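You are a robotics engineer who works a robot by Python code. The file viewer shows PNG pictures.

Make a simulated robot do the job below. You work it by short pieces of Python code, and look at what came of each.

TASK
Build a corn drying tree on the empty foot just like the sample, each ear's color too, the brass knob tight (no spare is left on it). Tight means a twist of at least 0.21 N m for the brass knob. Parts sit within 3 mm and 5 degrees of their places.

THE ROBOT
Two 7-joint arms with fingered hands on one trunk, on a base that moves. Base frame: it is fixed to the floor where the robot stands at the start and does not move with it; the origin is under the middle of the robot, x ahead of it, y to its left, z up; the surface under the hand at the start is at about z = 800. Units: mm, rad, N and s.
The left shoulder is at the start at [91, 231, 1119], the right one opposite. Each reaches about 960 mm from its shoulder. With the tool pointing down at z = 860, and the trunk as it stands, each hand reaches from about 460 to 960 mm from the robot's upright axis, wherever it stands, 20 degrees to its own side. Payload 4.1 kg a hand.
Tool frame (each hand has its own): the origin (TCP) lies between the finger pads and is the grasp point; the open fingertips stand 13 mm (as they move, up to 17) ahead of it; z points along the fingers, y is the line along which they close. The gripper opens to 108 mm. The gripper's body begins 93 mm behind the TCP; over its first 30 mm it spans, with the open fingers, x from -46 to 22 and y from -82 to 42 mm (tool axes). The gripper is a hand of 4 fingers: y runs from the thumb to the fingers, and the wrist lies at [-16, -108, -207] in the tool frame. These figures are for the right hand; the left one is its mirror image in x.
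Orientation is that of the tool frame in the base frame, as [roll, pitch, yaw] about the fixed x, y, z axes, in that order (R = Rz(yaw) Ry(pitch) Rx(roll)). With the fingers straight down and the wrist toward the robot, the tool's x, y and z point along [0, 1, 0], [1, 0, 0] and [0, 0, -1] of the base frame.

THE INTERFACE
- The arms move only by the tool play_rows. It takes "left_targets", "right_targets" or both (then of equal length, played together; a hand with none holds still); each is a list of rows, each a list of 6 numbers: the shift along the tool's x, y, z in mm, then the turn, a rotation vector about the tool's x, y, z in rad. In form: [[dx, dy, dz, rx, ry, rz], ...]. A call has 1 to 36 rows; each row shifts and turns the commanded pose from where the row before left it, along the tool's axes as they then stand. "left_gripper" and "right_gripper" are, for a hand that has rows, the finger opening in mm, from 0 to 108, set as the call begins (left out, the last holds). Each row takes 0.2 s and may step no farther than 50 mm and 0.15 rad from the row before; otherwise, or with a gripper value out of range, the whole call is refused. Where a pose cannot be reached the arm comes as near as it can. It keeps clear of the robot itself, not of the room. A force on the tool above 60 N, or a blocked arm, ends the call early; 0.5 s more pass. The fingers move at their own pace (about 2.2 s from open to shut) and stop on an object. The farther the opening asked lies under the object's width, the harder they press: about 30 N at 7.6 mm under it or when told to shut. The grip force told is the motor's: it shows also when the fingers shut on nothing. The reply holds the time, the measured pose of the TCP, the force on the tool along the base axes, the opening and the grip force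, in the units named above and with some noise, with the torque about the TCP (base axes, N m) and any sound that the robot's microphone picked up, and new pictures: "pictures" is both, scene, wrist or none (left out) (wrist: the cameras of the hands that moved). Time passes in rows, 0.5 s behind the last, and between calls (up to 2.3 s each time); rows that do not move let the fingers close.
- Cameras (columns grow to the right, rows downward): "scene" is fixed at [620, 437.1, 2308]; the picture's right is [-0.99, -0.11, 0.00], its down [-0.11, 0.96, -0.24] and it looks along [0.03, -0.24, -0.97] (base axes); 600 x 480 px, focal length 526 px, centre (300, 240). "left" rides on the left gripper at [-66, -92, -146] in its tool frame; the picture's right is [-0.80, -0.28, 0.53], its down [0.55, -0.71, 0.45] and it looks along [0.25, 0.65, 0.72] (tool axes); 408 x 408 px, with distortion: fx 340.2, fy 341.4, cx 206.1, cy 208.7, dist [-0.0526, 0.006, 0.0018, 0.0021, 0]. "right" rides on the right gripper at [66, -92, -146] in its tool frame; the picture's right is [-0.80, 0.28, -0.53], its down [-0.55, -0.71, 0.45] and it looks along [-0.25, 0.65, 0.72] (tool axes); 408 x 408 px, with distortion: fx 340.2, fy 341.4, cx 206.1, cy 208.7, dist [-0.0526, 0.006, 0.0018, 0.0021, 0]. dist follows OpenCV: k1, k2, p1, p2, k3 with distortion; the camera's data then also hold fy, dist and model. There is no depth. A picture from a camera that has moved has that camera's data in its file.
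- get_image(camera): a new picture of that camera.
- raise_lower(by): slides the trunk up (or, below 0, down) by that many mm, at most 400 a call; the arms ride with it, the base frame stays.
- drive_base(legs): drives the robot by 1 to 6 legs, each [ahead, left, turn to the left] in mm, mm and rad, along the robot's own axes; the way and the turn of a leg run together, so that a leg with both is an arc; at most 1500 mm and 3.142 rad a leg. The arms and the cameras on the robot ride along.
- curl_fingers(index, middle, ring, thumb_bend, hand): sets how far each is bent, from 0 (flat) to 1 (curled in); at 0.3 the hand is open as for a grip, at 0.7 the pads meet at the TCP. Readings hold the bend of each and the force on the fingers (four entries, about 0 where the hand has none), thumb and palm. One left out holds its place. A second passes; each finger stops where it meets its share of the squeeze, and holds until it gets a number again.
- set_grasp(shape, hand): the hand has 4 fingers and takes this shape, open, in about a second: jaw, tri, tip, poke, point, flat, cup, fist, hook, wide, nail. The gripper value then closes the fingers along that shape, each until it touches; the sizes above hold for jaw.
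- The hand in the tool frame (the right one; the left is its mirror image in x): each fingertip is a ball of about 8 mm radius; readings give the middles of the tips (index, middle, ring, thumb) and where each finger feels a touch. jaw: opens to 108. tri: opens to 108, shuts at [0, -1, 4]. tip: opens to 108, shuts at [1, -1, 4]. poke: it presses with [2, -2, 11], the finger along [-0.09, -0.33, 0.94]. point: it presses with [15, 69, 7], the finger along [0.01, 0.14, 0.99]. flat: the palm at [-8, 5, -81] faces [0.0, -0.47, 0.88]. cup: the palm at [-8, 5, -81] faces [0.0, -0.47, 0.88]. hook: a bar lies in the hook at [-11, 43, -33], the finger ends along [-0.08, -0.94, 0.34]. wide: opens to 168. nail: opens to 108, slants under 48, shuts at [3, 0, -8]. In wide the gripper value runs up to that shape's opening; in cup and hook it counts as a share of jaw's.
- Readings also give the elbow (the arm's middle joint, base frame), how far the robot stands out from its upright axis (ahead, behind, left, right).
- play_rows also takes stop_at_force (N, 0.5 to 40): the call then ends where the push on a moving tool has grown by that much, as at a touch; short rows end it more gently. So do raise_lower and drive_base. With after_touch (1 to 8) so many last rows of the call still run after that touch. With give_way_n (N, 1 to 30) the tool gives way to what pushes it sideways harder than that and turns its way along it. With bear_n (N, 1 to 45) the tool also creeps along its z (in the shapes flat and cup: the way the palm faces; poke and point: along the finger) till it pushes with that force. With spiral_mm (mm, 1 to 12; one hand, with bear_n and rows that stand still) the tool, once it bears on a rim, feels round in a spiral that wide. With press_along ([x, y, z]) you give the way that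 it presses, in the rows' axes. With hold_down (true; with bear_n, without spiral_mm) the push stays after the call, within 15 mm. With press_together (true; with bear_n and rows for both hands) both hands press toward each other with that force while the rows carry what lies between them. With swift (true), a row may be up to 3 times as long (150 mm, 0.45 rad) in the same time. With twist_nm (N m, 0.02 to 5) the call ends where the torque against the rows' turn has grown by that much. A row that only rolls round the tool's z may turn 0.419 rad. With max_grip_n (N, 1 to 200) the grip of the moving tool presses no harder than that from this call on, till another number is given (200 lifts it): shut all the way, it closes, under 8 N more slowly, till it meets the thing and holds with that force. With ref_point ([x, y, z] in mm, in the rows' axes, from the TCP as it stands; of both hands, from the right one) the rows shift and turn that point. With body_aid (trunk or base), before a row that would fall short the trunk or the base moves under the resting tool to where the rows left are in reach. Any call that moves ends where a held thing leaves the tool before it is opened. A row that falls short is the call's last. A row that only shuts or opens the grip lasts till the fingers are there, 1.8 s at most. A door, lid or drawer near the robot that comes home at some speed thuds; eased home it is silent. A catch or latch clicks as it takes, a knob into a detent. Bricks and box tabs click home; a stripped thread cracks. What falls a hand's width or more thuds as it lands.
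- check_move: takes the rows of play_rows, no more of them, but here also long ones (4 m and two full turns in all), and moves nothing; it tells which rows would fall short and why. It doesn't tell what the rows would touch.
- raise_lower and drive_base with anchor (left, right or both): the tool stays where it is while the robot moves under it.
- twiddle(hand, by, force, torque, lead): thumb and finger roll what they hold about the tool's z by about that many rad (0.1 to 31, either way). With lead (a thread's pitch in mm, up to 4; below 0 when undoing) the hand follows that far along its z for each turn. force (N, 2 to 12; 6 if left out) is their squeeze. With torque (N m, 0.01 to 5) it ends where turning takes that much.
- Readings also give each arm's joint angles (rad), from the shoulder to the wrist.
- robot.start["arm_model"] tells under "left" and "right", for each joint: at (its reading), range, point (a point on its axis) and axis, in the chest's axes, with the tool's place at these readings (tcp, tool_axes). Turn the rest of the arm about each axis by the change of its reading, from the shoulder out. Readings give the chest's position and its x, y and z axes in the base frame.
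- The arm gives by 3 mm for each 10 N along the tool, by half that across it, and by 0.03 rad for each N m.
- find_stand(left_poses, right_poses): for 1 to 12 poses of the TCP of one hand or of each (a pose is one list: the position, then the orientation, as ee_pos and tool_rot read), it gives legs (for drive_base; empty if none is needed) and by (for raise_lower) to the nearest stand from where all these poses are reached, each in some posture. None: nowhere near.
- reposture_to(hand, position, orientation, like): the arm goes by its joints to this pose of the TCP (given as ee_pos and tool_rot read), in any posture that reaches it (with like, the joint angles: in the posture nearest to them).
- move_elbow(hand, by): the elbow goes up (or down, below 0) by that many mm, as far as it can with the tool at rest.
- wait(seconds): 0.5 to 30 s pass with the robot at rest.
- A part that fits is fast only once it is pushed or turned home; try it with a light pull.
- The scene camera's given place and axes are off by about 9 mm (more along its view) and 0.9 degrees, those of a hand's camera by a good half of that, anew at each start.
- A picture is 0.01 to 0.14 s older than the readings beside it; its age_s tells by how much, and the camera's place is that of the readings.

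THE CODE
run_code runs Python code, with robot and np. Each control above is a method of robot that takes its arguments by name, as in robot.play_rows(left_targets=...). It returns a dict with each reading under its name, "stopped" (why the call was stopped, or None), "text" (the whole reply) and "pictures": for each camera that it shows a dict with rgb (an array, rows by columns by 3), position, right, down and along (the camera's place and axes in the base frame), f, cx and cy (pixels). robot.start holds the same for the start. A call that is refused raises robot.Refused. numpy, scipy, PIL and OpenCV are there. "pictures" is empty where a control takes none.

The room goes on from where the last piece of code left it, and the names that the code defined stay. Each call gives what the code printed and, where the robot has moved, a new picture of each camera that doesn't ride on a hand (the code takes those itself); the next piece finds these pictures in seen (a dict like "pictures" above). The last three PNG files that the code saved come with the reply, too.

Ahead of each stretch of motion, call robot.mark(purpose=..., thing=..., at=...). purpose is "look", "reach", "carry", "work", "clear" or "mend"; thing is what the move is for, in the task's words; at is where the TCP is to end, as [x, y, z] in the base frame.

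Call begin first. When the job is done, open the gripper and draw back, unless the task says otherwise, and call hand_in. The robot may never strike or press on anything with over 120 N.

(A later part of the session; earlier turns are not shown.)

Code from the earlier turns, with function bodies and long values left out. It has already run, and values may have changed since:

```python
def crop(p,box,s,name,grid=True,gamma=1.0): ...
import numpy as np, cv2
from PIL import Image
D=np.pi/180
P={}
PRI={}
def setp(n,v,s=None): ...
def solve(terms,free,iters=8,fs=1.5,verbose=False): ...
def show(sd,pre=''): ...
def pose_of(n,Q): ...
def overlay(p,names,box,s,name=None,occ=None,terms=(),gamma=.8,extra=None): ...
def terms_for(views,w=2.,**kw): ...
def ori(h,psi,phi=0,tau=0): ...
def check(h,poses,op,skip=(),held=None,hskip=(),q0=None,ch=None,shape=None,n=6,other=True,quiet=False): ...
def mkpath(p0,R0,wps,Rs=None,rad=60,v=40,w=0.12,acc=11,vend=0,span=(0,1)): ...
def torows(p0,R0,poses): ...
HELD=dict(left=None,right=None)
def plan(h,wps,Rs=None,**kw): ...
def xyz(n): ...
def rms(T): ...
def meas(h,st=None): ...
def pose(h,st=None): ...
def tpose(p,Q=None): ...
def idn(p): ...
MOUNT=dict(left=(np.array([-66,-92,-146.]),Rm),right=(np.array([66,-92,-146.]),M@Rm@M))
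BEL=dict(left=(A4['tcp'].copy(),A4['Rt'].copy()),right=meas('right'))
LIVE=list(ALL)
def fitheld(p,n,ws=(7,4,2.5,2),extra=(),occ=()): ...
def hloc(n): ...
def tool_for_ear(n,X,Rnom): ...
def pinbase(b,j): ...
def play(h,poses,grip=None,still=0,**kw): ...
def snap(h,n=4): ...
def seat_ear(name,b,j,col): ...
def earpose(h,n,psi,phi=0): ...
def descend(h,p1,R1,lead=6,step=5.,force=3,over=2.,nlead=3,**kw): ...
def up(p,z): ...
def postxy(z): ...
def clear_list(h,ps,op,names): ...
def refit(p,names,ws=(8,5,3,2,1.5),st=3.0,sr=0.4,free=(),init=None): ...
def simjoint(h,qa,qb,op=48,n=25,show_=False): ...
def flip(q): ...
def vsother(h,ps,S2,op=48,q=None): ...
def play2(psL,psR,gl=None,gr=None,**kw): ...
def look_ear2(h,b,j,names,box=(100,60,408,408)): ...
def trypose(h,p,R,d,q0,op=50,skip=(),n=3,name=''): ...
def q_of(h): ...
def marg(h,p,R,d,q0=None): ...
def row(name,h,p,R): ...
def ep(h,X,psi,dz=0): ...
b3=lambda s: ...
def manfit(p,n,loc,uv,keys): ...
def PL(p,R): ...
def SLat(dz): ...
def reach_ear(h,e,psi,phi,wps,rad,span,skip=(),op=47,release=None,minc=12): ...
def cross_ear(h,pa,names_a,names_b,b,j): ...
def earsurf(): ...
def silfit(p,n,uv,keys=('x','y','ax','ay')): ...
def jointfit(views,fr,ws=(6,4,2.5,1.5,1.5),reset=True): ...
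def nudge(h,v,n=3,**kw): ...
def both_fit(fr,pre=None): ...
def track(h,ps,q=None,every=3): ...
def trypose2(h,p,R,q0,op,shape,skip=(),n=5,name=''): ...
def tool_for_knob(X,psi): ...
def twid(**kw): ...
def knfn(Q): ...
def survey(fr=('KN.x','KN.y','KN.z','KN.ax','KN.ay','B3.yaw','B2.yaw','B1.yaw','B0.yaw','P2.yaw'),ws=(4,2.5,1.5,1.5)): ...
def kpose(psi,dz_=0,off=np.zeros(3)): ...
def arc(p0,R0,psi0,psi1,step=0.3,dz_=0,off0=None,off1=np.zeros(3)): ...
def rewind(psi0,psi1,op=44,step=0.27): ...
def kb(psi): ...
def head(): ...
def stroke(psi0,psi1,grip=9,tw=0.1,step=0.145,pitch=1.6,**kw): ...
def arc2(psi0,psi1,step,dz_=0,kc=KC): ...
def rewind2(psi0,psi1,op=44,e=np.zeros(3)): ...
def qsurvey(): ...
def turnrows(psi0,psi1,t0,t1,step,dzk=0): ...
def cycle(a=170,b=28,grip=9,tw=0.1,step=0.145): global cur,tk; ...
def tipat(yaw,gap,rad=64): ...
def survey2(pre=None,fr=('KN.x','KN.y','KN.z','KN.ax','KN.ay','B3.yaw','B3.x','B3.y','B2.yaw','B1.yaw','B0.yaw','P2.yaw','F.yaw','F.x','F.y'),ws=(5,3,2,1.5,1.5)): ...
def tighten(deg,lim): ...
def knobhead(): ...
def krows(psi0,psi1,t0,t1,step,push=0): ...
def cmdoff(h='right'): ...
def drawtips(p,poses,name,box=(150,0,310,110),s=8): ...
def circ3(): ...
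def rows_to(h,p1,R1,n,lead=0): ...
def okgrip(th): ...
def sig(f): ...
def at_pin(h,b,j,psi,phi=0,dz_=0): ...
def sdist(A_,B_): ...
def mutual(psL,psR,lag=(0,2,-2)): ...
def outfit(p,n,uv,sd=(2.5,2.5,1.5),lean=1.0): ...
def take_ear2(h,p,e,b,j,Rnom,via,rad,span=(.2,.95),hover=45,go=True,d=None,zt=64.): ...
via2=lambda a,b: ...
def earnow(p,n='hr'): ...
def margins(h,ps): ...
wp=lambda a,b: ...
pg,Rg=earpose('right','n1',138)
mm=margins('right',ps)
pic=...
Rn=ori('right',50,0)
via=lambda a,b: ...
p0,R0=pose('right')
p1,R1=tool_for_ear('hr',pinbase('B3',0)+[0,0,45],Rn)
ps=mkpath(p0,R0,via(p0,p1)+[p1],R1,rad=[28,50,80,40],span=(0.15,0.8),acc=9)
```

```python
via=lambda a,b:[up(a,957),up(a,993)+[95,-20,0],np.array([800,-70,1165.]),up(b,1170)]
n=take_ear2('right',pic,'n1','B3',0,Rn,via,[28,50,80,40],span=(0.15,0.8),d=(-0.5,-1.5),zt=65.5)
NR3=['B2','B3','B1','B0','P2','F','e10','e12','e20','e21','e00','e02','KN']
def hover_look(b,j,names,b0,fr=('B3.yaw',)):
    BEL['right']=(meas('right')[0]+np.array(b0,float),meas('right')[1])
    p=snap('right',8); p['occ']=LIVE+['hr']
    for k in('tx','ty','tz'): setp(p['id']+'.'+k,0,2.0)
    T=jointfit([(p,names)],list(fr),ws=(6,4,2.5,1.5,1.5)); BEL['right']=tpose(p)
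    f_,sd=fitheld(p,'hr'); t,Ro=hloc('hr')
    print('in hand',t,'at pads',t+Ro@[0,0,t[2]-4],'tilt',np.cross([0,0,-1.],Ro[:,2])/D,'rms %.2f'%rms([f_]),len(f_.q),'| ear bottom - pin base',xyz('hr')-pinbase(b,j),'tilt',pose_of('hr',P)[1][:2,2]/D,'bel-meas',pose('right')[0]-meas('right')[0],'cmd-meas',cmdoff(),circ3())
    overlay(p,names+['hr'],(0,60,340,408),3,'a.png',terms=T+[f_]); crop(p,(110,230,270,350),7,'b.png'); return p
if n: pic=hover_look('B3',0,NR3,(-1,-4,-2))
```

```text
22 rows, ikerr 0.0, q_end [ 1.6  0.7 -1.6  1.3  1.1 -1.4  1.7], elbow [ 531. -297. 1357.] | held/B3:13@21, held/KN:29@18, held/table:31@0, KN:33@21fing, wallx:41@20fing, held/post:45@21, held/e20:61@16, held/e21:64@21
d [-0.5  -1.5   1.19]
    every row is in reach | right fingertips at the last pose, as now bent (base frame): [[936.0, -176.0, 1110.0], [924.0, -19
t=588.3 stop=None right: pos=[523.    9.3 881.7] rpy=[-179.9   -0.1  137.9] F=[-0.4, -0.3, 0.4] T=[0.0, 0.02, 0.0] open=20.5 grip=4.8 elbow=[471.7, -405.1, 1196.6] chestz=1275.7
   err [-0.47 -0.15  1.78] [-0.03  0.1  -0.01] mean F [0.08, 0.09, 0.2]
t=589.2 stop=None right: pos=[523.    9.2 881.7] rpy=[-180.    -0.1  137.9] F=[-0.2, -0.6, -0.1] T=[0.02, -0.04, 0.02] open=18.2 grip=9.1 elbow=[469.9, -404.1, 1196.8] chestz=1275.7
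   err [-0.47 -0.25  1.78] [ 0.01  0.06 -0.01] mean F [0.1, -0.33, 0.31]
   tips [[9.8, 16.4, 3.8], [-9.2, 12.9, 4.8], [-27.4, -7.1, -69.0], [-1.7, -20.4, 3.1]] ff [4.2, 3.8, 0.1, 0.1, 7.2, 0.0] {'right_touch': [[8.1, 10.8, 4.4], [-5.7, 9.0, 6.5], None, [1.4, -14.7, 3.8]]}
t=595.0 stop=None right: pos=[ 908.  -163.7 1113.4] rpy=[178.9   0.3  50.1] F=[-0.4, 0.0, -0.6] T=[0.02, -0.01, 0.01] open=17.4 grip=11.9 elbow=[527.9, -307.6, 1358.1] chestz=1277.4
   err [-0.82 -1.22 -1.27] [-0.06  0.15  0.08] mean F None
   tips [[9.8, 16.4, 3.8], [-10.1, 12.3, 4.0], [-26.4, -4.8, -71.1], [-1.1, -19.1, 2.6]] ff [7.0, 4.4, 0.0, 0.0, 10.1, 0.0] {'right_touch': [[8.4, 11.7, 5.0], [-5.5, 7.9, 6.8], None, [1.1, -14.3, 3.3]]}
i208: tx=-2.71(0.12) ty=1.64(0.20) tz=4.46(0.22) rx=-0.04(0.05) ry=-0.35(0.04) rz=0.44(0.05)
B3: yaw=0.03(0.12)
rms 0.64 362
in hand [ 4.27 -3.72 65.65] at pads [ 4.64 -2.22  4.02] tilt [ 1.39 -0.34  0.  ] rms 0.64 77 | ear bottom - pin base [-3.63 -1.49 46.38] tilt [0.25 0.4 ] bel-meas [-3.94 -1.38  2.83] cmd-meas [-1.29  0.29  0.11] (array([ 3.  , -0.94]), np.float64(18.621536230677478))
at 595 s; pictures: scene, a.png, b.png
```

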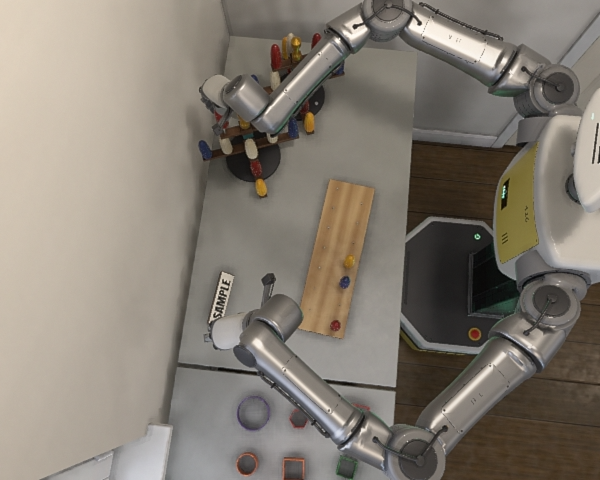

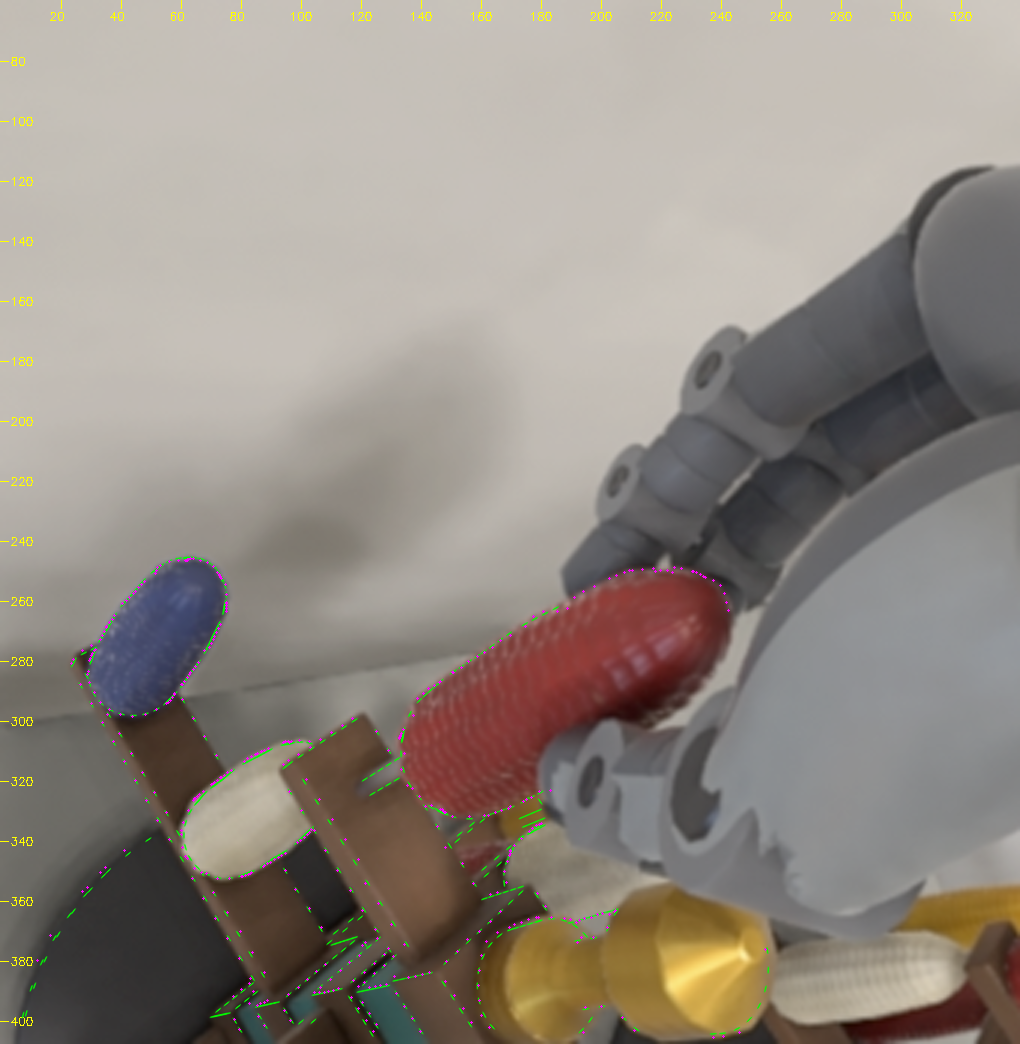

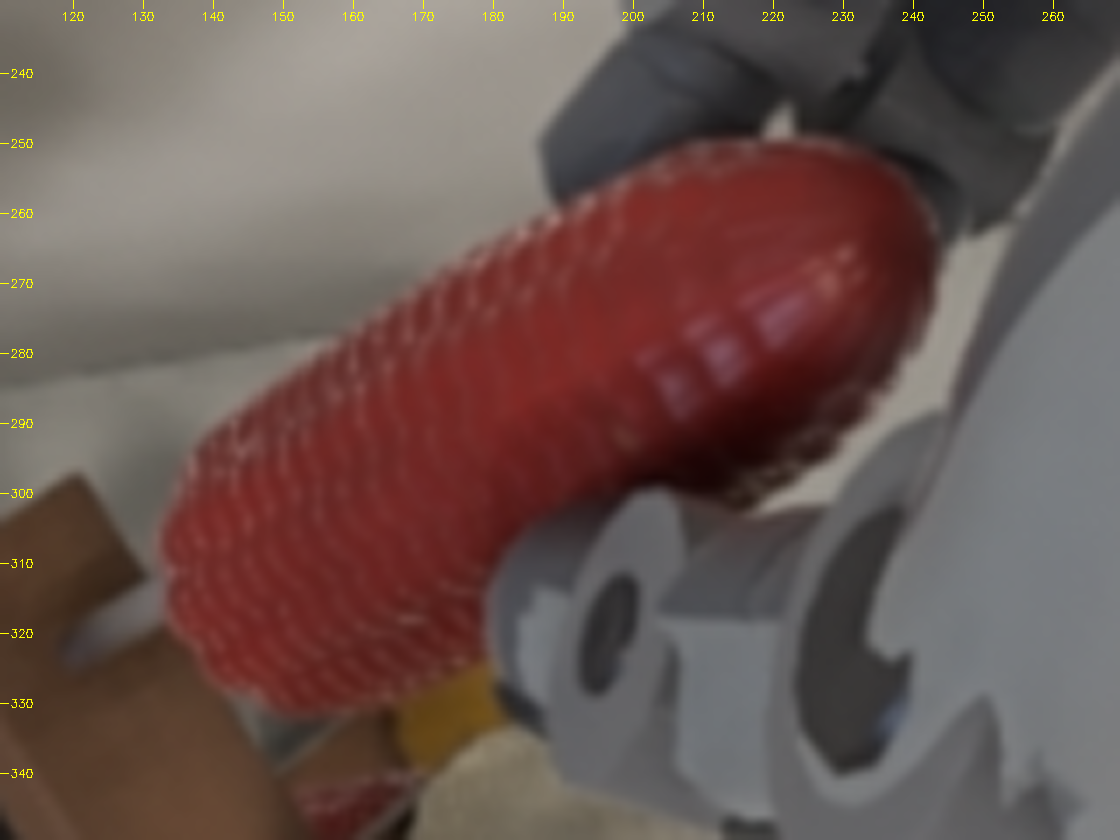

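```python
i_=pic['id']; print(pic['tcp']-meas('right')[0])
def fitz(p,names,zb,fr=(),sr=0.3):
    i_=p['id']; off=meas('right')[0][2]+zb-p['tcp'][2]
    for k in('tx','ty'): setp(i_+'.'+k,0,3.0)
    setp(i_+'.tz',off,0.02); PRI[i_+'.tz']=(off,0.02)
    for k in('rx','ry','rz'): setp(i_+'.'+k,0,sr)
    for w_ in (6,4,2.5,1.5,1.5):
        T=terms_for([(p,names)],w_); sd=solve(T,idn(p)+list(fr),iters=5)
    show(sd); print('  rms %.2f'%rms(T),sum(len(t.q) for t in T),'bel-meas',tpose(p)[0]-meas('right')[0],'ear-pin',earnow(p)[0]-pinbase(*CUR)); return T
CUR=('B3',0)
for zb in (2.8,0,-2):
    T=fitz(pic,NR3,zb,['B3.yaw'])
overlay(pic,NR3+['hr'],(0,230,280,408),4,'a.png',terms=T)
```

```text
[-1.23 -3.02 -1.62]
i208: tx=-2.98(0.11) ty=1.67(0.14) tz=4.42(0.02) rx=-0.05(0.05) ry=-0.45(0.04) rz=0.49(0.05)
B3: yaw=0.06(0.13)
  rms 0.63 358 bel-meas [-4.21 -1.35  2.8 ] ear-pin [-3.79 -1.51 46.35]
i208: tx=-2.97(0.11) ty=0.43(0.15) tz=1.63(0.02) rx=0.09(0.05) ry=-0.51(0.04) rz=0.54(0.05)
B3: yaw=0.33(0.13)
  rms 0.69 347 bel-meas [-4.2  -2.59  0.01] ear-pin [-3.61 -2.84 43.57]
i208: tx=-3.52(0.10) ty=-1.31(0.14) tz=-0.37(0.02) rx=0.47(0.05) ry=-0.81(0.04) rz=0.52(0.05)
B3: yaw=0.19(0.13)
  rms 0.71 315 bel-meas [-4.75 -4.33 -1.99] ear-pin [-3.86 -4.   41.61]
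at 595 s; pictures: a.png
```

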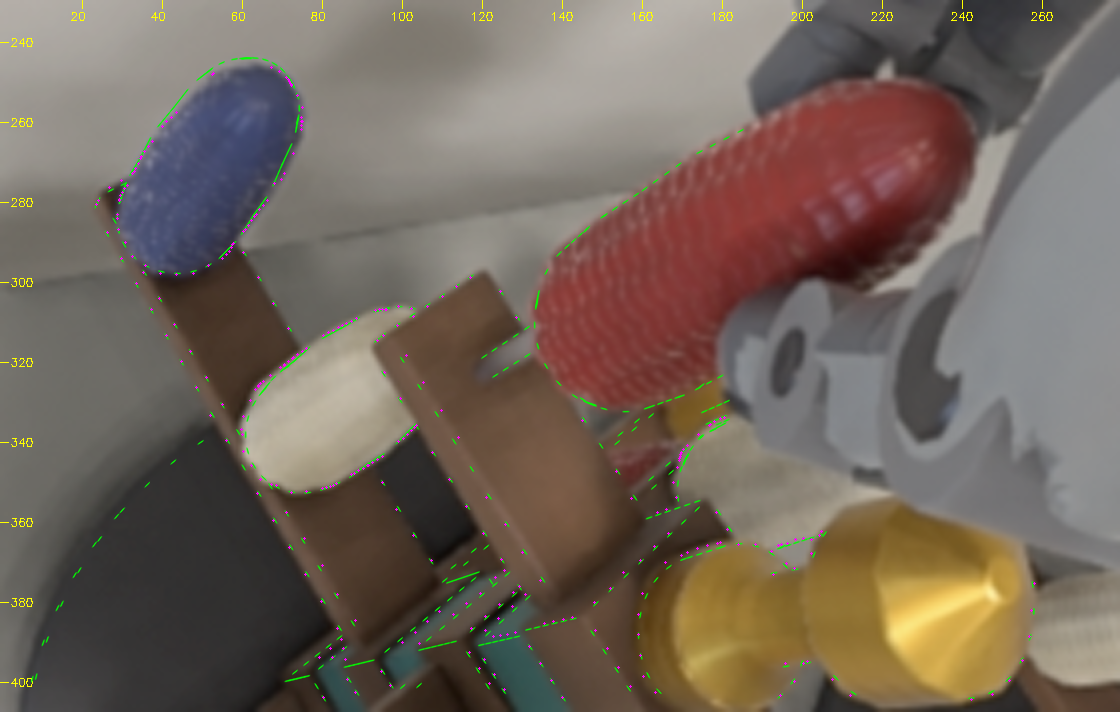

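```python
T=fitz(pic,NR3,0.5,['B3.yaw']); BEL['right']=tpose(pic)
# keep the measured orientation for the rows; the fit's small turn is only used for the ear's place
Xe,tl_=earnow(pic); BEL['right']=(Xe-meas('right')[1]@hloc('hr')[0],meas('right')[1])
bias=pose('right')[0]-meas('right')[0]
p1,R1=tool_for_ear('hr',pinbase('B3',0)+[0.4,0,0],Rn); print(p1-pose('right')[0])
robot.mark(purpose='carry',thing='red ear',at=p1.round().tolist())
r=descend('right',p1,R1,lead=8,over=4.0)
BEL['right']=(meas('right')[0]+bias,meas('right')[1])
pic=snap('right',6); pic['occ']=LIVE+['hr']
for k in('tx','ty','tz'): setp(pic['id']+'.'+k,0,2.0)
NRx=[x for x in NR3 if x not in('KN',)]
T=jointfit([(pic,NRx)],['B3.yaw'],ws=(5,3,2,1.5)); BEL['right']=tpose(pic)
f_,sd=fitheld(pic,'hr',ws=(2,1.5)); print(xyz('hr')-pinbase('B3',0),pose_of('hr',P)[1][:2,2]/D,pose('right')[0]-meas('right')[0])
seat_ear('e30','B3',0,'red')
overlay(pic,NR3+['e30'],(0,200,300,408),4,'a.png')
```

```text
i208: tx=-2.86(0.11) ty=0.68(0.15) tz=2.13(0.02) rx=0.06(0.05) ry=-0.45(0.04) rz=0.50(0.05)
B3: yaw=0.29(0.13)
  rms 0.69 353 bel-meas [-4.1  -2.34  0.5 ] ear-pin [-3.58 -2.58 44.07]
[  3.23   2.18 -44.11]
t=598.1 stop=stopped in row 12 (right hand): the force on the tool change right: pos=[ 910.1 -160.4 1071.4] rpy=[178.6  -0.3  50. ] F=[0.0, 0.3, 1.2] T=[0.02, 0.01, 0.05] open=17.9 grip=11.8 elbow=[532.2, -303.2, 1332.4] chestz=1276.0
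   err [2.44 3.4  5.59] [-0.01 -0.01 -0.04] mean F None
   above seat by 2.1
i209: tx=0.16(0.14) ty=1.09(0.20) tz=1.96(0.21) rx=-0.24(0.06) ry=-0.29(0.05) rz=0.44(0.06)
B3: yaw=0.72(0.16)
rms 0.64 309
[0.07 3.08 3.82] [ 1.08 -0.89] [-2.08 -0.95  2.2 ]
at 598 s; pictures: scene, a.png
```

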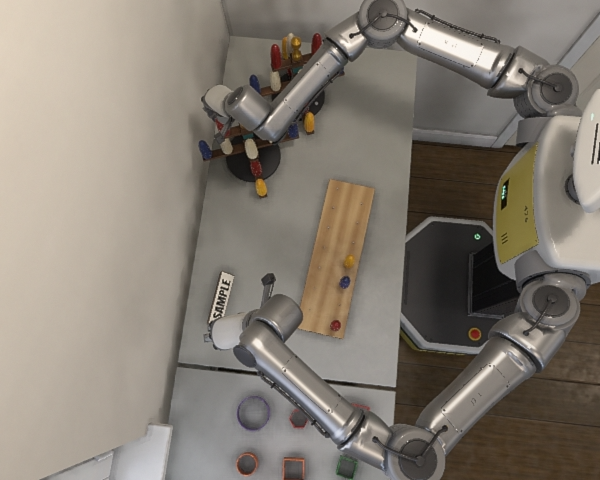

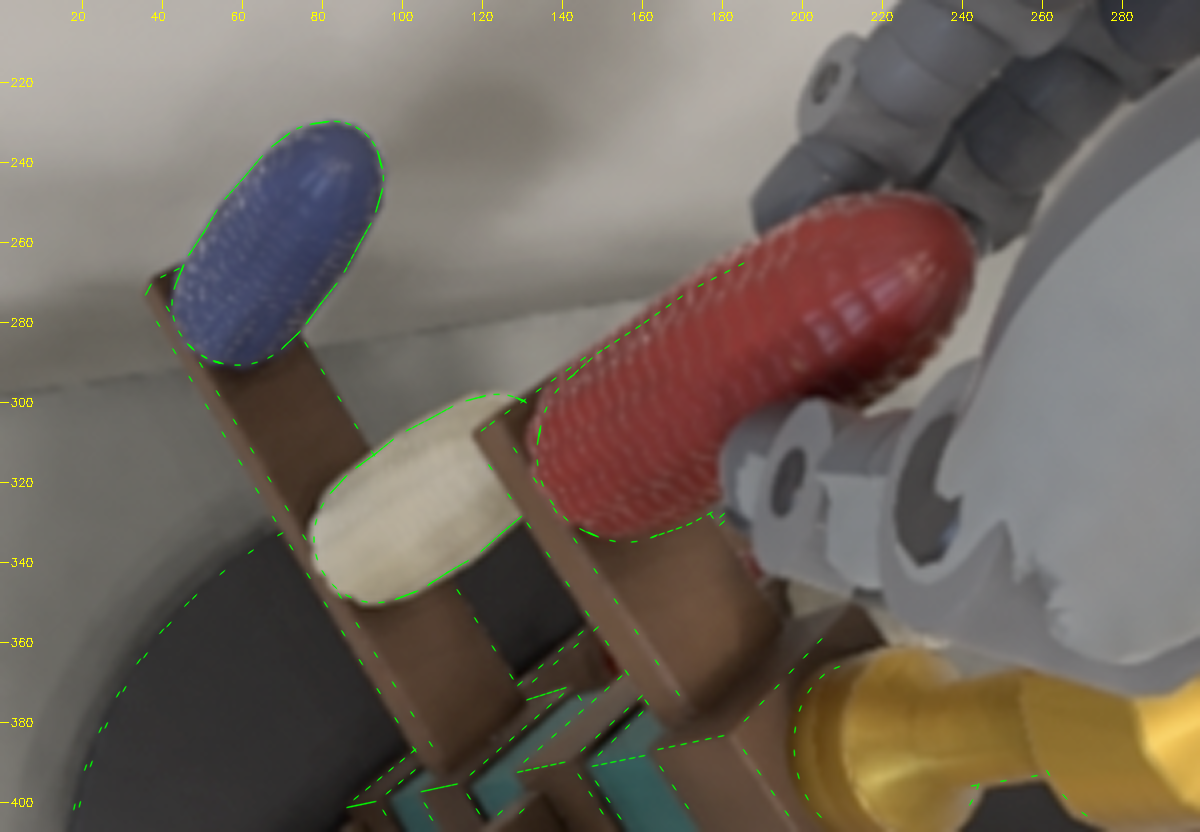

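```python
HELD['right']=None
BEL['right']=(meas('right')[0]+np.array([-1.5,-3,-1.5]),meas('right')[1])
wp=lambda a,b:[up(a,1170),np.array([770,-10,1150.]),up(b,1020)]
pic=reach_ear('right','n6',110,0,wp,[50,90,90],(0.2,0.75),skip=('e30',),release='red ear'); print(cmdoff())
```

```text
24 rows, ikerr 0.0, q_end [ 1.5 -0.  -1.8  1.7  0.7 -1.2  2. ], elbow [ 525.  -48. 1222.] | KN:24@0fing, wallx:37@0fing, B3:39@0fing, post:48@0fing, e20:49@0fing, RK:54@23fing, e21:61@0fing
    n6 [551, 560, 577, 589, 560, 523, 488, 453, 419, 384, 349, 314, 280, 246, 214, 182, 153, 123, 90, 55, 25, 13, 10, 10]
    e30 [8, 10, 23, 50, 56, 69, 91, 119, 151, 184, 220, 258, 293, 330, 367, 403, 439, 473, 499, 515, 519, 520, 521, 522]
    every row is in reach | right fingertips at the last pose, as now bent (base frame): [[574.0, 331.0, 875.0], [576.0, 313.0, 876.0], [567.0, 291.0, 951.0], [544.0, 310.0, 877.0]]
t=599.6 stop=None right: pos=[ 910.1 -160.5 1071.2] rpy=[178.6  -0.3  50. ] F=[1.0, 0.7, -0.4] T=[-0.01, -0.01, -0.03] open=43.8 grip=0.1 elbow=[532.2, -303.2, 1332.4] chestz=1276.0
   err [1.5 2.9 1.3] [0. 0. 0.] mean F [-0.02, -0.05, 0.27]
t=604.9 stop=None right: pos=[559.9 319.  880.5] rpy=[-179.9    0.1  109.9] F=[-1.2, 0.0, -0.1] T=[0.0, 0.0, -0.03] open=46.3 grip=0.0 elbow=[521.7, -46.8, 1218.1] chestz=1272.0
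   err [0.76 4.65 0.08] [-0.14  0.05 -0.11] mean F None
[1.508, -0.026, -1.827, 1.634, 0.672, -1.237, 1.97]
i210: tx=2.89(0.56) ty=1.44(0.15) tz=0.35(0.74) rx=0.32(0.13) ry=-0.35(0.26) rz=-0.00(0.40)
rms 0.58 53
ear in tool [-0.45 -3.99 66.41] [-0.31 -3.56  4.41] bel-meas [ 2.79 -1.45  0.36]
[ 1.69 -1.63 -0.66]
at 605 s; pictures: scene, a.png
```

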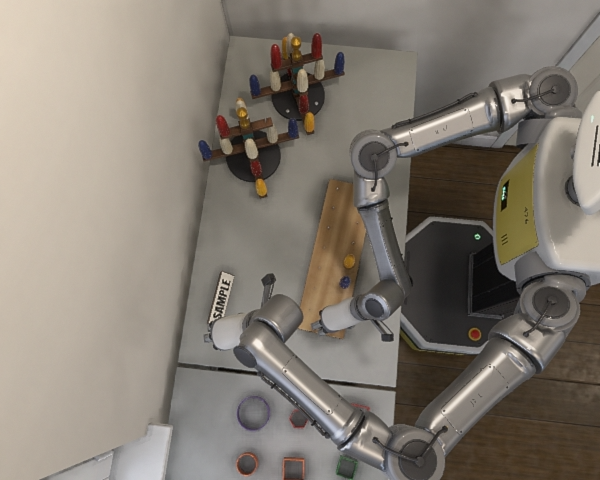

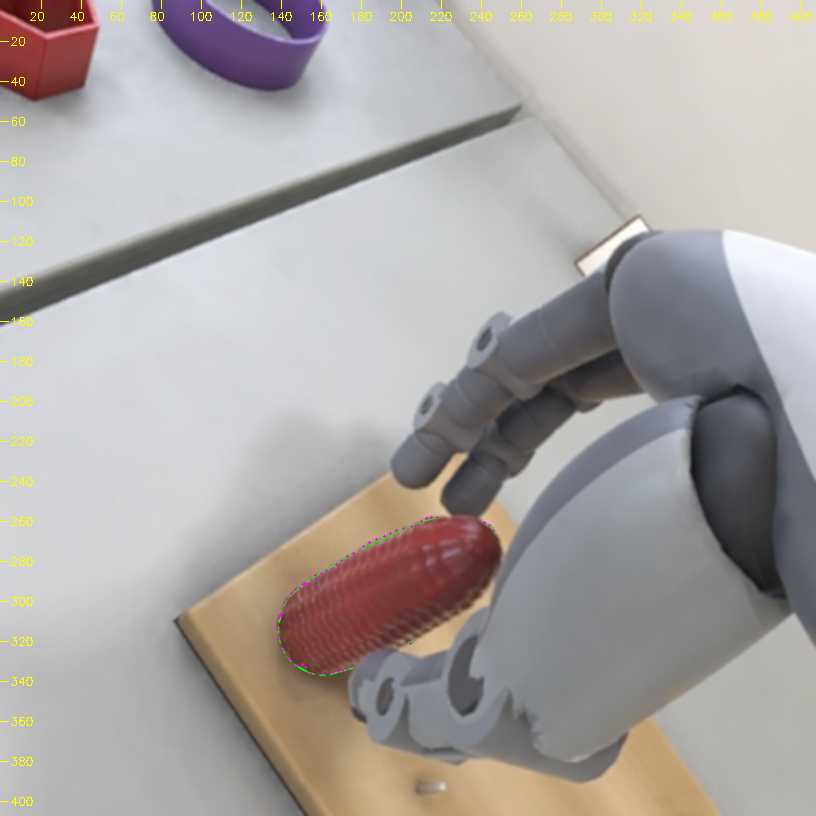

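```python
Rn=ori('right',45,0); CUR=('B3',1)
via=lambda a,b:[up(a,1050),np.array([745,-90,1160.]),up(b,1165)]
n=take_ear2('right',pic,'n6','B3',1,Rn,via,[100,80,40],span=(0.2,0.8),d=(-1.5,-2.0),zt=65.5)
NR4=['B2','B3','B1','B0','P2','F','e11','e13','e01','e03','e21','e30','KN']
if n: pic=hover_look('B3',1,NR4,(-1.5,-3,-1.5))
```

```text
23 rows, ikerr 0.0, q_end [ 1.6  1.  -1.6  1.8  1.1 -1.5  2. ], elbow [ 484. -389. 1371.] | held/B3:13@22, KN:29@22fing, held/KN:29@20, held/table:31@0, held/post:46@22, held/e21:62@22, held/e11:64@22, held/e20:66@22
d [-1.5  -2.    0.91]
    every row is in reach | right fingertips at the last pose, as now bent (base frame): [[829.0, -219.0, 1111.0], [816.0, -23
t=606.7 stop=None right: pos=[560.3 314.6 879.9] rpy=[-179.9    0.1  109.9] F=[-0.1, 0.5, 0.7] T=[0.01, 0.03, 0.01] open=18.8 grip=8.4 elbow=[522.2, -45.2, 1220.0] chestz=1272.0
   err [-1.02 -0.87 -0.03] [-0.35  0.4  -0.06] mean F [-0.04, -0.06, -0.01]
   tips [[9.2, 16.0, 4.8], [-9.0, 14.2, 3.7], [-27.2, -8.0, -63.3], [-0.7, -21.3, 2.6]] ff [3.2, 1.9, 0.0, 0.0, 4.6, 0.0] {'right_touch': [[9.0, 9.7, 4.9], [-4.4, 9.4, 5.3], None, [0.4, -15.2, 4.6]]}
t=612.0 stop=None right: pos=[ 801.  -204.1 1115.5] rpy=[178.4   0.7  45.1] F=[-0.2, -0.3, 0.0] T=[-0.02, 0.01, 0.0] open=17.9 grip=7.8 elbow=[481.8, -388.4, 1373.1] chestz=1274.9
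   err [0.23 0.3  0.84] [-0.47  0.49  0.09] mean F None
   tips [[9.9, 14.0, 3.8], [-9.4, 12.6, 4.0], [-26.6, -3.7, -71.8], [-0.7, -21.3, 2.6]] ff [5.2, 2.7, 0.1, 0.1, 7.4, 0.0] {'right_touch': [[9.1, 10.1, 4.8], [-5.3, 7.6, 4.7], None, [0.6, -15.7, 2.8]]}
i211: tx=0.68(0.09) ty=-2.81(0.09) tz=-2.29(0.13) rx=0.25(0.03) ry=-0.05(0.03) rz=0.35(0.03)
B3: yaw=0.51(0.07)
rms 0.63 564
in hand [ 4.15 -3.15 65.67] at pads [ 3.33 -2.21  4.01] tilt [0.88 0.76 0.  ] rms 0.64 75 | ear bottom - pin base [ 0.92 -3.85 42.12] tilt [-0.59  0.21] bel-meas [-0.54 -5.19 -3.5 ] cmd-meas [-0.14  0.69 -1.19] (array([ 1.41, -2.69]), np.float64(18.7271416684316))
at 612 s; pictures: scene, a.png, b.png
```

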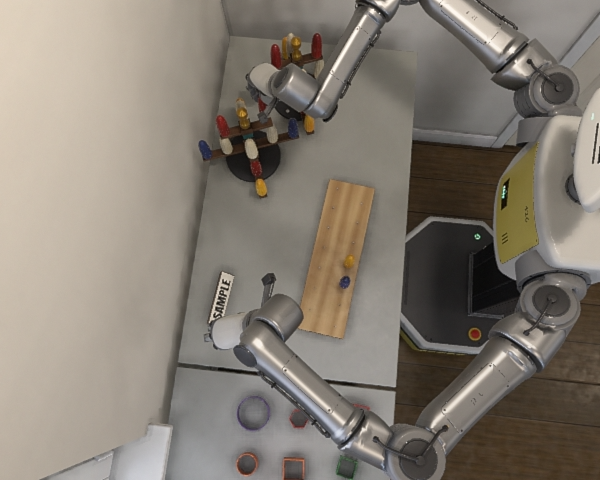

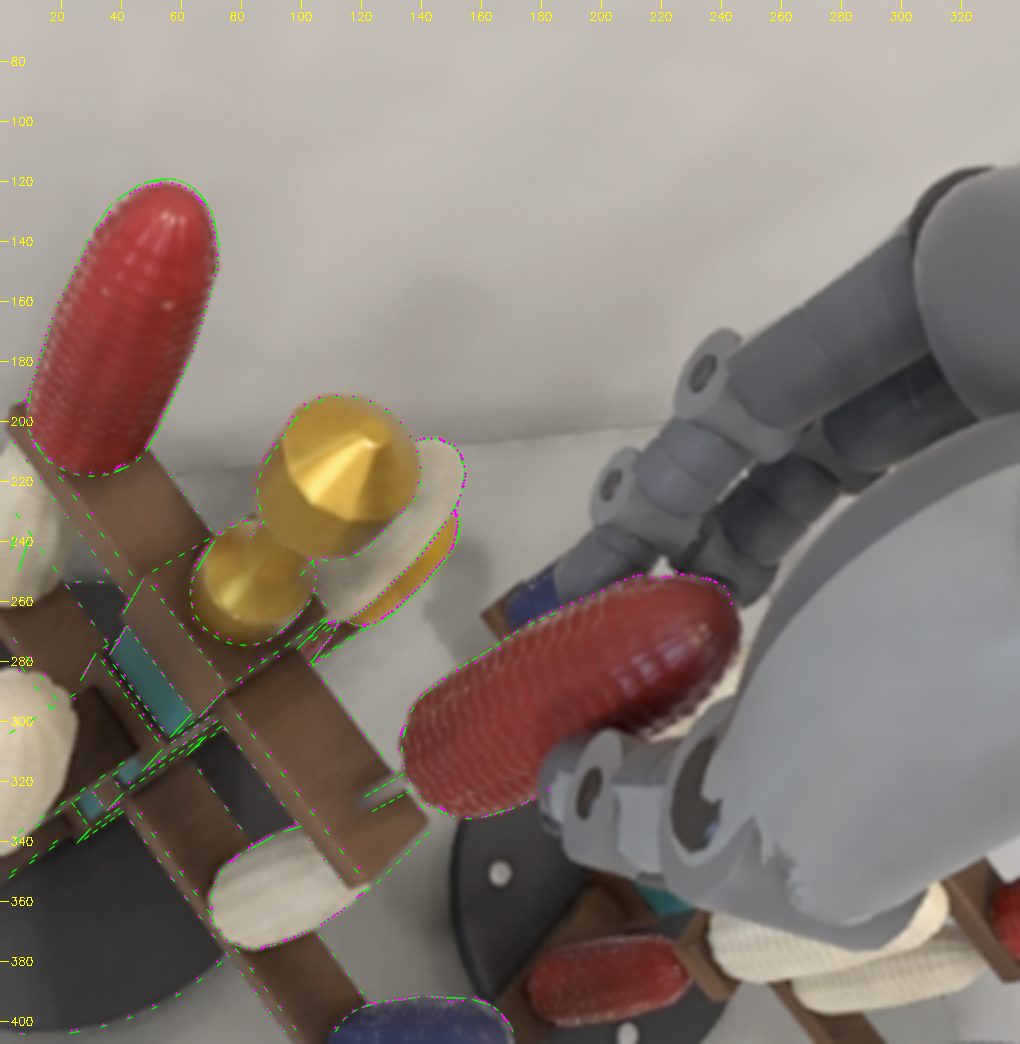

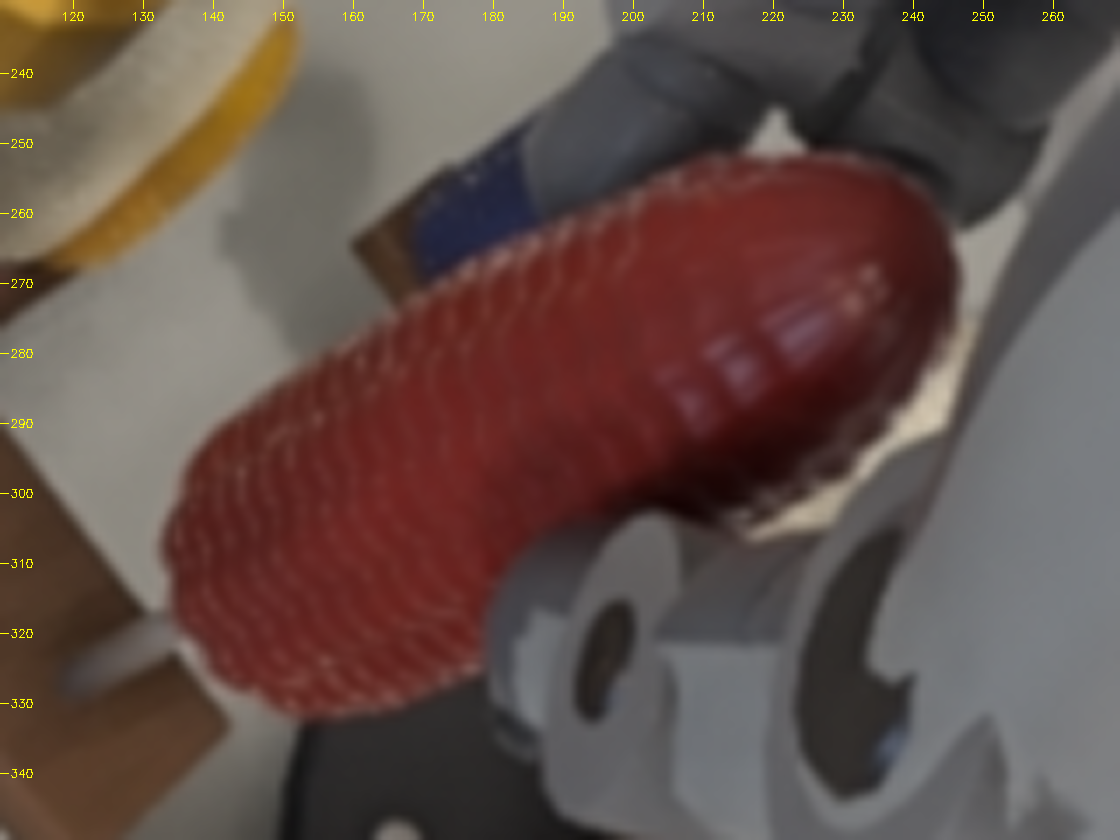

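```python
Xe,tl_=earnow(pic); BEL['right']=(Xe-meas('right')[1]@hloc('hr')[0],meas('right')[1])
bias=pose('right')[0]-meas('right')[0]
p1,R1=tool_for_ear('hr',pinbase('B3',1)+[0.7,-0.6,0],Rn); print(p1-pose('right')[0])
robot.mark(purpose='carry',thing='red ear',at=p1.round().tolist())
r=descend('right',p1,R1,lead=7,over=4.0)
BEL['right']=(meas('right')[0]+bias,meas('right')[1])
pic=snap('right',6); pic['occ']=LIVE+['hr']
for k in('tx','ty','tz'): setp(pic['id']+'.'+k,0,2.0)
T=jointfit([(pic,NR4)],['B3.yaw'],ws=(5,3,2,1.5)); BEL['right']=tpose(pic)
f_,sd=fitheld(pic,'hr',ws=(2,1.5)); print(xyz('hr')-pinbase('B3',1),pose_of('hr',P)[1][:2,2]/D,pose('right')[0]-meas('right')[0], meas('right')[0][2]-1004.1-hloc('hr')[0][2])
seat_ear('e31','B3',1,'red')
overlay(pic,NR4+['e31'],(0,60,300,408),3,'a.png')
```

```text
[  0.36   2.7  -42.15]
   !! far off target
t=614.7 stop=None right: pos=[ 800.5 -200.8 1069.2] rpy=[179.4   0.6  45. ] F=[1.4, -1.6, 0.4] T=[-0.01, -0.06, -0.01] open=17.3 grip=9.4 elbow=[487.7, -391.3, 1346.6] chestz=1275.0
   err [-0.39  5.47  3.33] [0.28 0.1  0.04] mean F None
   above seat by -0.7
i212: tx=-0.53(0.06) ty=-1.13(0.06) tz=0.65(0.08) rx=0.29(0.02) ry=-0.00(0.02) rz=0.41(0.03)
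B3: yaw=0.45(0.07)
rms 0.63 593
[ 0.97 -0.62 -2.51] [-2.28  0.45] [-1.13 -5.06 -1.96] -0.49985247202901917
at 615 s; pictures: scene, a.png
```

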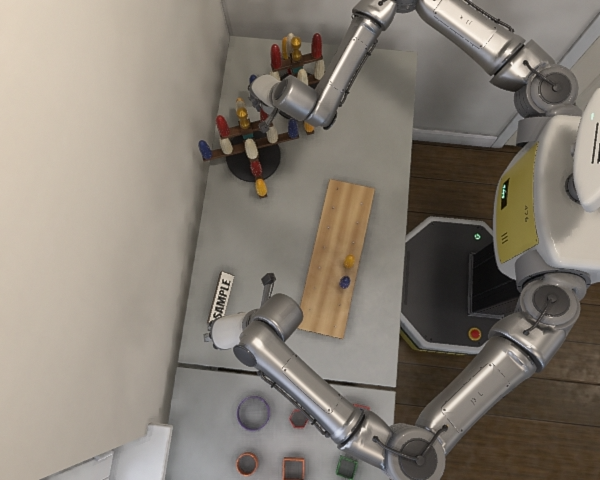

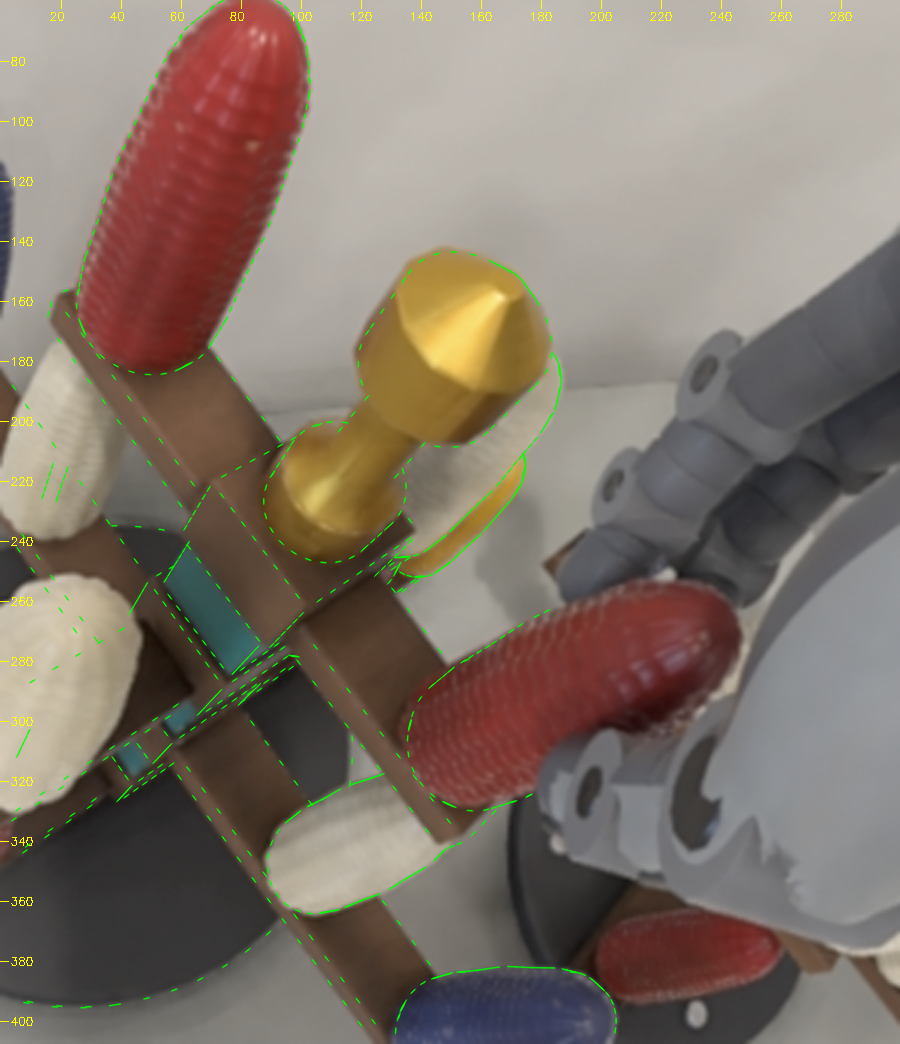

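```python
HELD['right']=None
BEL['right']=(meas('right')[0]+np.array([-1,-4,-2]),meas('right')[1])
EARS=['e00','e01','e02','e03','e10','e11','e12','e13','e20','e21','e30','e31']
pts_=np.array([xyz(e)+[0,0,z] for e in EARS for z in (0,95)]+[postxy(1105)])
tM,RM=MOUNT['right']; mk_=pic['mask']; print(mk_.shape,mk_.dtype,mk_.mean())
from scipy.ndimage import distance_transform_edt
free_=(mk_==mk_[20,20]); fr2=np.pad(free_,1); DT=distance_transform_edt(fr2)[1:-1,1:-1]
out=[]
for x in (560,600,640,680):
  for y in (-320,-280,-240,-200,-160,-120):
    for z in (1140,1180):
      for psi in (40,50,60,70,80):
        for tau in (-20,-10,0,10,20):
            R_=ori('right',psi,0,tau); C_=np.array([x,y,z])+R_@tM; d_=(pts_-C_)@(R_@RM); uv=np.c_[206+340*d_[:,0]/d_[:,2],209+341*d_[:,1]/d_[:,2]]
            if uv.min()<0 or uv.max()>407: continue
            out.append((round(DT[uv[:,1].astype(int),uv[:,0].astype(int)].min()),x,y,z,psi,tau))
out.sort(reverse=True); print(len(out),out[:25])
print(ori('right',90,0,20)[:,2])
```

```text
(408, 408) uint8 0.3324622741253364
138 [(27, 560, -160, 1180, 70, 0), (22, 560, -200, 1180, 80, 0), (19, 600, -160, 1180, 70, 0), (18, 560, -120, 1180, 60, 0), (16, 600, -120, 1180, 60, 0), (14, 600, -200, 1180, 80, 0), (13, 640, -160, 1180, 60, 10), (13, 600, -160, 1140, 70, 0), (11, 640, -160, 1180, 70, 0), (11, 600, -200, 1180, 80, 10), (11, 600, -200, 1140, 80, 0), (11, 560, -200, 1140, 80, -10), (10, 680, -160, 1180, 60, 10), (10, 640, -240, 1180, 80, 10), (9, 640, -120, 1180, 50, 10), (9, 640, -200, 1180, 70, 10), (9, 560, -120, 1180, 70, -10), (8, 680, -120, 1180, 40, 10), (8, 640, -160, 1180, 70, 10), (8, 640, -200, 1180, 80, 0), (8, 600, -120, 1180, 70, -10), (8, 560, -200, 1140, 80, 0), (7, 680, -200, 1180, 70, 20), (7, 600, -120, 1140, 60, 0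), (7, 560, -240, 1180, 80, 0)]
[-0.34  0.   -0.94]
at 615 s; pictures: none, as the robot has not moved
```

```python
p0,R0=pose('right'); okp=None
for X_,psi,tau in (((600,-160,1180),70,0),((640,-160,1180),60,10),((640,-160,1180),70,0),((680,-160,1180),60,10)):
    ps=plan('right',[up(p0,1175),np.array(X_,float)],ori('right',psi,0,tau),rad=50,span=(0.3,1))
    mm=margins('right',ps); q,w,me=check('right',ps,46,skip=('e31',)); clear_list('right',ps,44,['e31'])
    cm=robot.check_move(right_targets=torows(p0,R0,ps))['text']; print(X_,mm,cm[:30])
    if mm.min()>0.12 and me<1 and w[0][1][0]>12 and cm.startswith('every'): okp=ps; break
if okp:
    robot.mark(purpose='clear',thing='red ear',at=list(X_))
    play('right',[],grip=45,still=1); play('right',okp)
    BEL['right']=(meas('right')[0]+np.array([0,-2,-1.5]),meas('right')[1])
    pic=snap('right',10); crop(pic,(0,0,408,408),3,'a.png',grid=False)
    Image.fromarray(cv2.resize(np.asarray(snap('scene',8)['rgb'])[20:220,180:380].astype(np.uint8),None,fx=5,fy=5,interpolation=cv2.INTER_CUBIC)).save('b.png')
```

```text
11 rows, ikerr 11.5, q_end [ 1.2  1.1 -0.8  2.5  1.2 -2.   1.8], elbow [ 441. -455. 1288.] | KN:26@1fing, B3:38@0fing, e21:44@0fing, post:49@0fing, P2:75@0fing, e20:76@0fing
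    e31 [8, 10, 21, 48, 64, 78, 102, 128, 150, 164, 169]
(600, -160, 1180) [1.28 1.27 0.96 0.03 1.67 0.03 0.98] every row is in reach
right fi
10 rows, ikerr 0.1, q_end [ 1.7  1.2 -1.4  2.3  1.4 -1.6  1.9], elbow [ 419. -446. 1422.] | KN:26@1fing, B3:38@0fing, e21:44@0fing, post:49@0fing, P2:75@0fing, e20:76@0fing
    e31 [8, 10, 21, 48, 63, 76, 96, 114, 127, 132]
(640, -160, 1180) [1.26 1.32 0.96 0.21 1.44 0.4  0.98] every row is in reach
right fi
t=616.3 stop=None right: pos=[ 800.6 -200.5 1068.9] rpy=[179.5   0.6  45. ] F=[-0.2, 0.2, 1.4] T=[-0.03, 0.01, 0.02] open=44.8 grip=0.1 elbow=[487.7, -391.3, 1346.6] chestz=1274.9
   err [1.1 4.3 1.7] [ 0.04  0.04 -0.  ] mean F [0.21, -0.53, 0.3]
   !! far off target
t=618.9 stop=None right: pos=[ 640.9 -154.5 1180.9] rpy=[-170.3   -0.2   59.8] F=[0.3, -0.7, -0.5] T=[-0.02, 0.0, -0.01] open=44.8 grip=0.0 elbow=[419.8, -443.2, 1425.6] chestz=1276.4
   err [0.9 5.5 0.9] [-0.02 -0.38 -0.18] mean F None
at 619 s; pictures: scene, a.png, b.png
```

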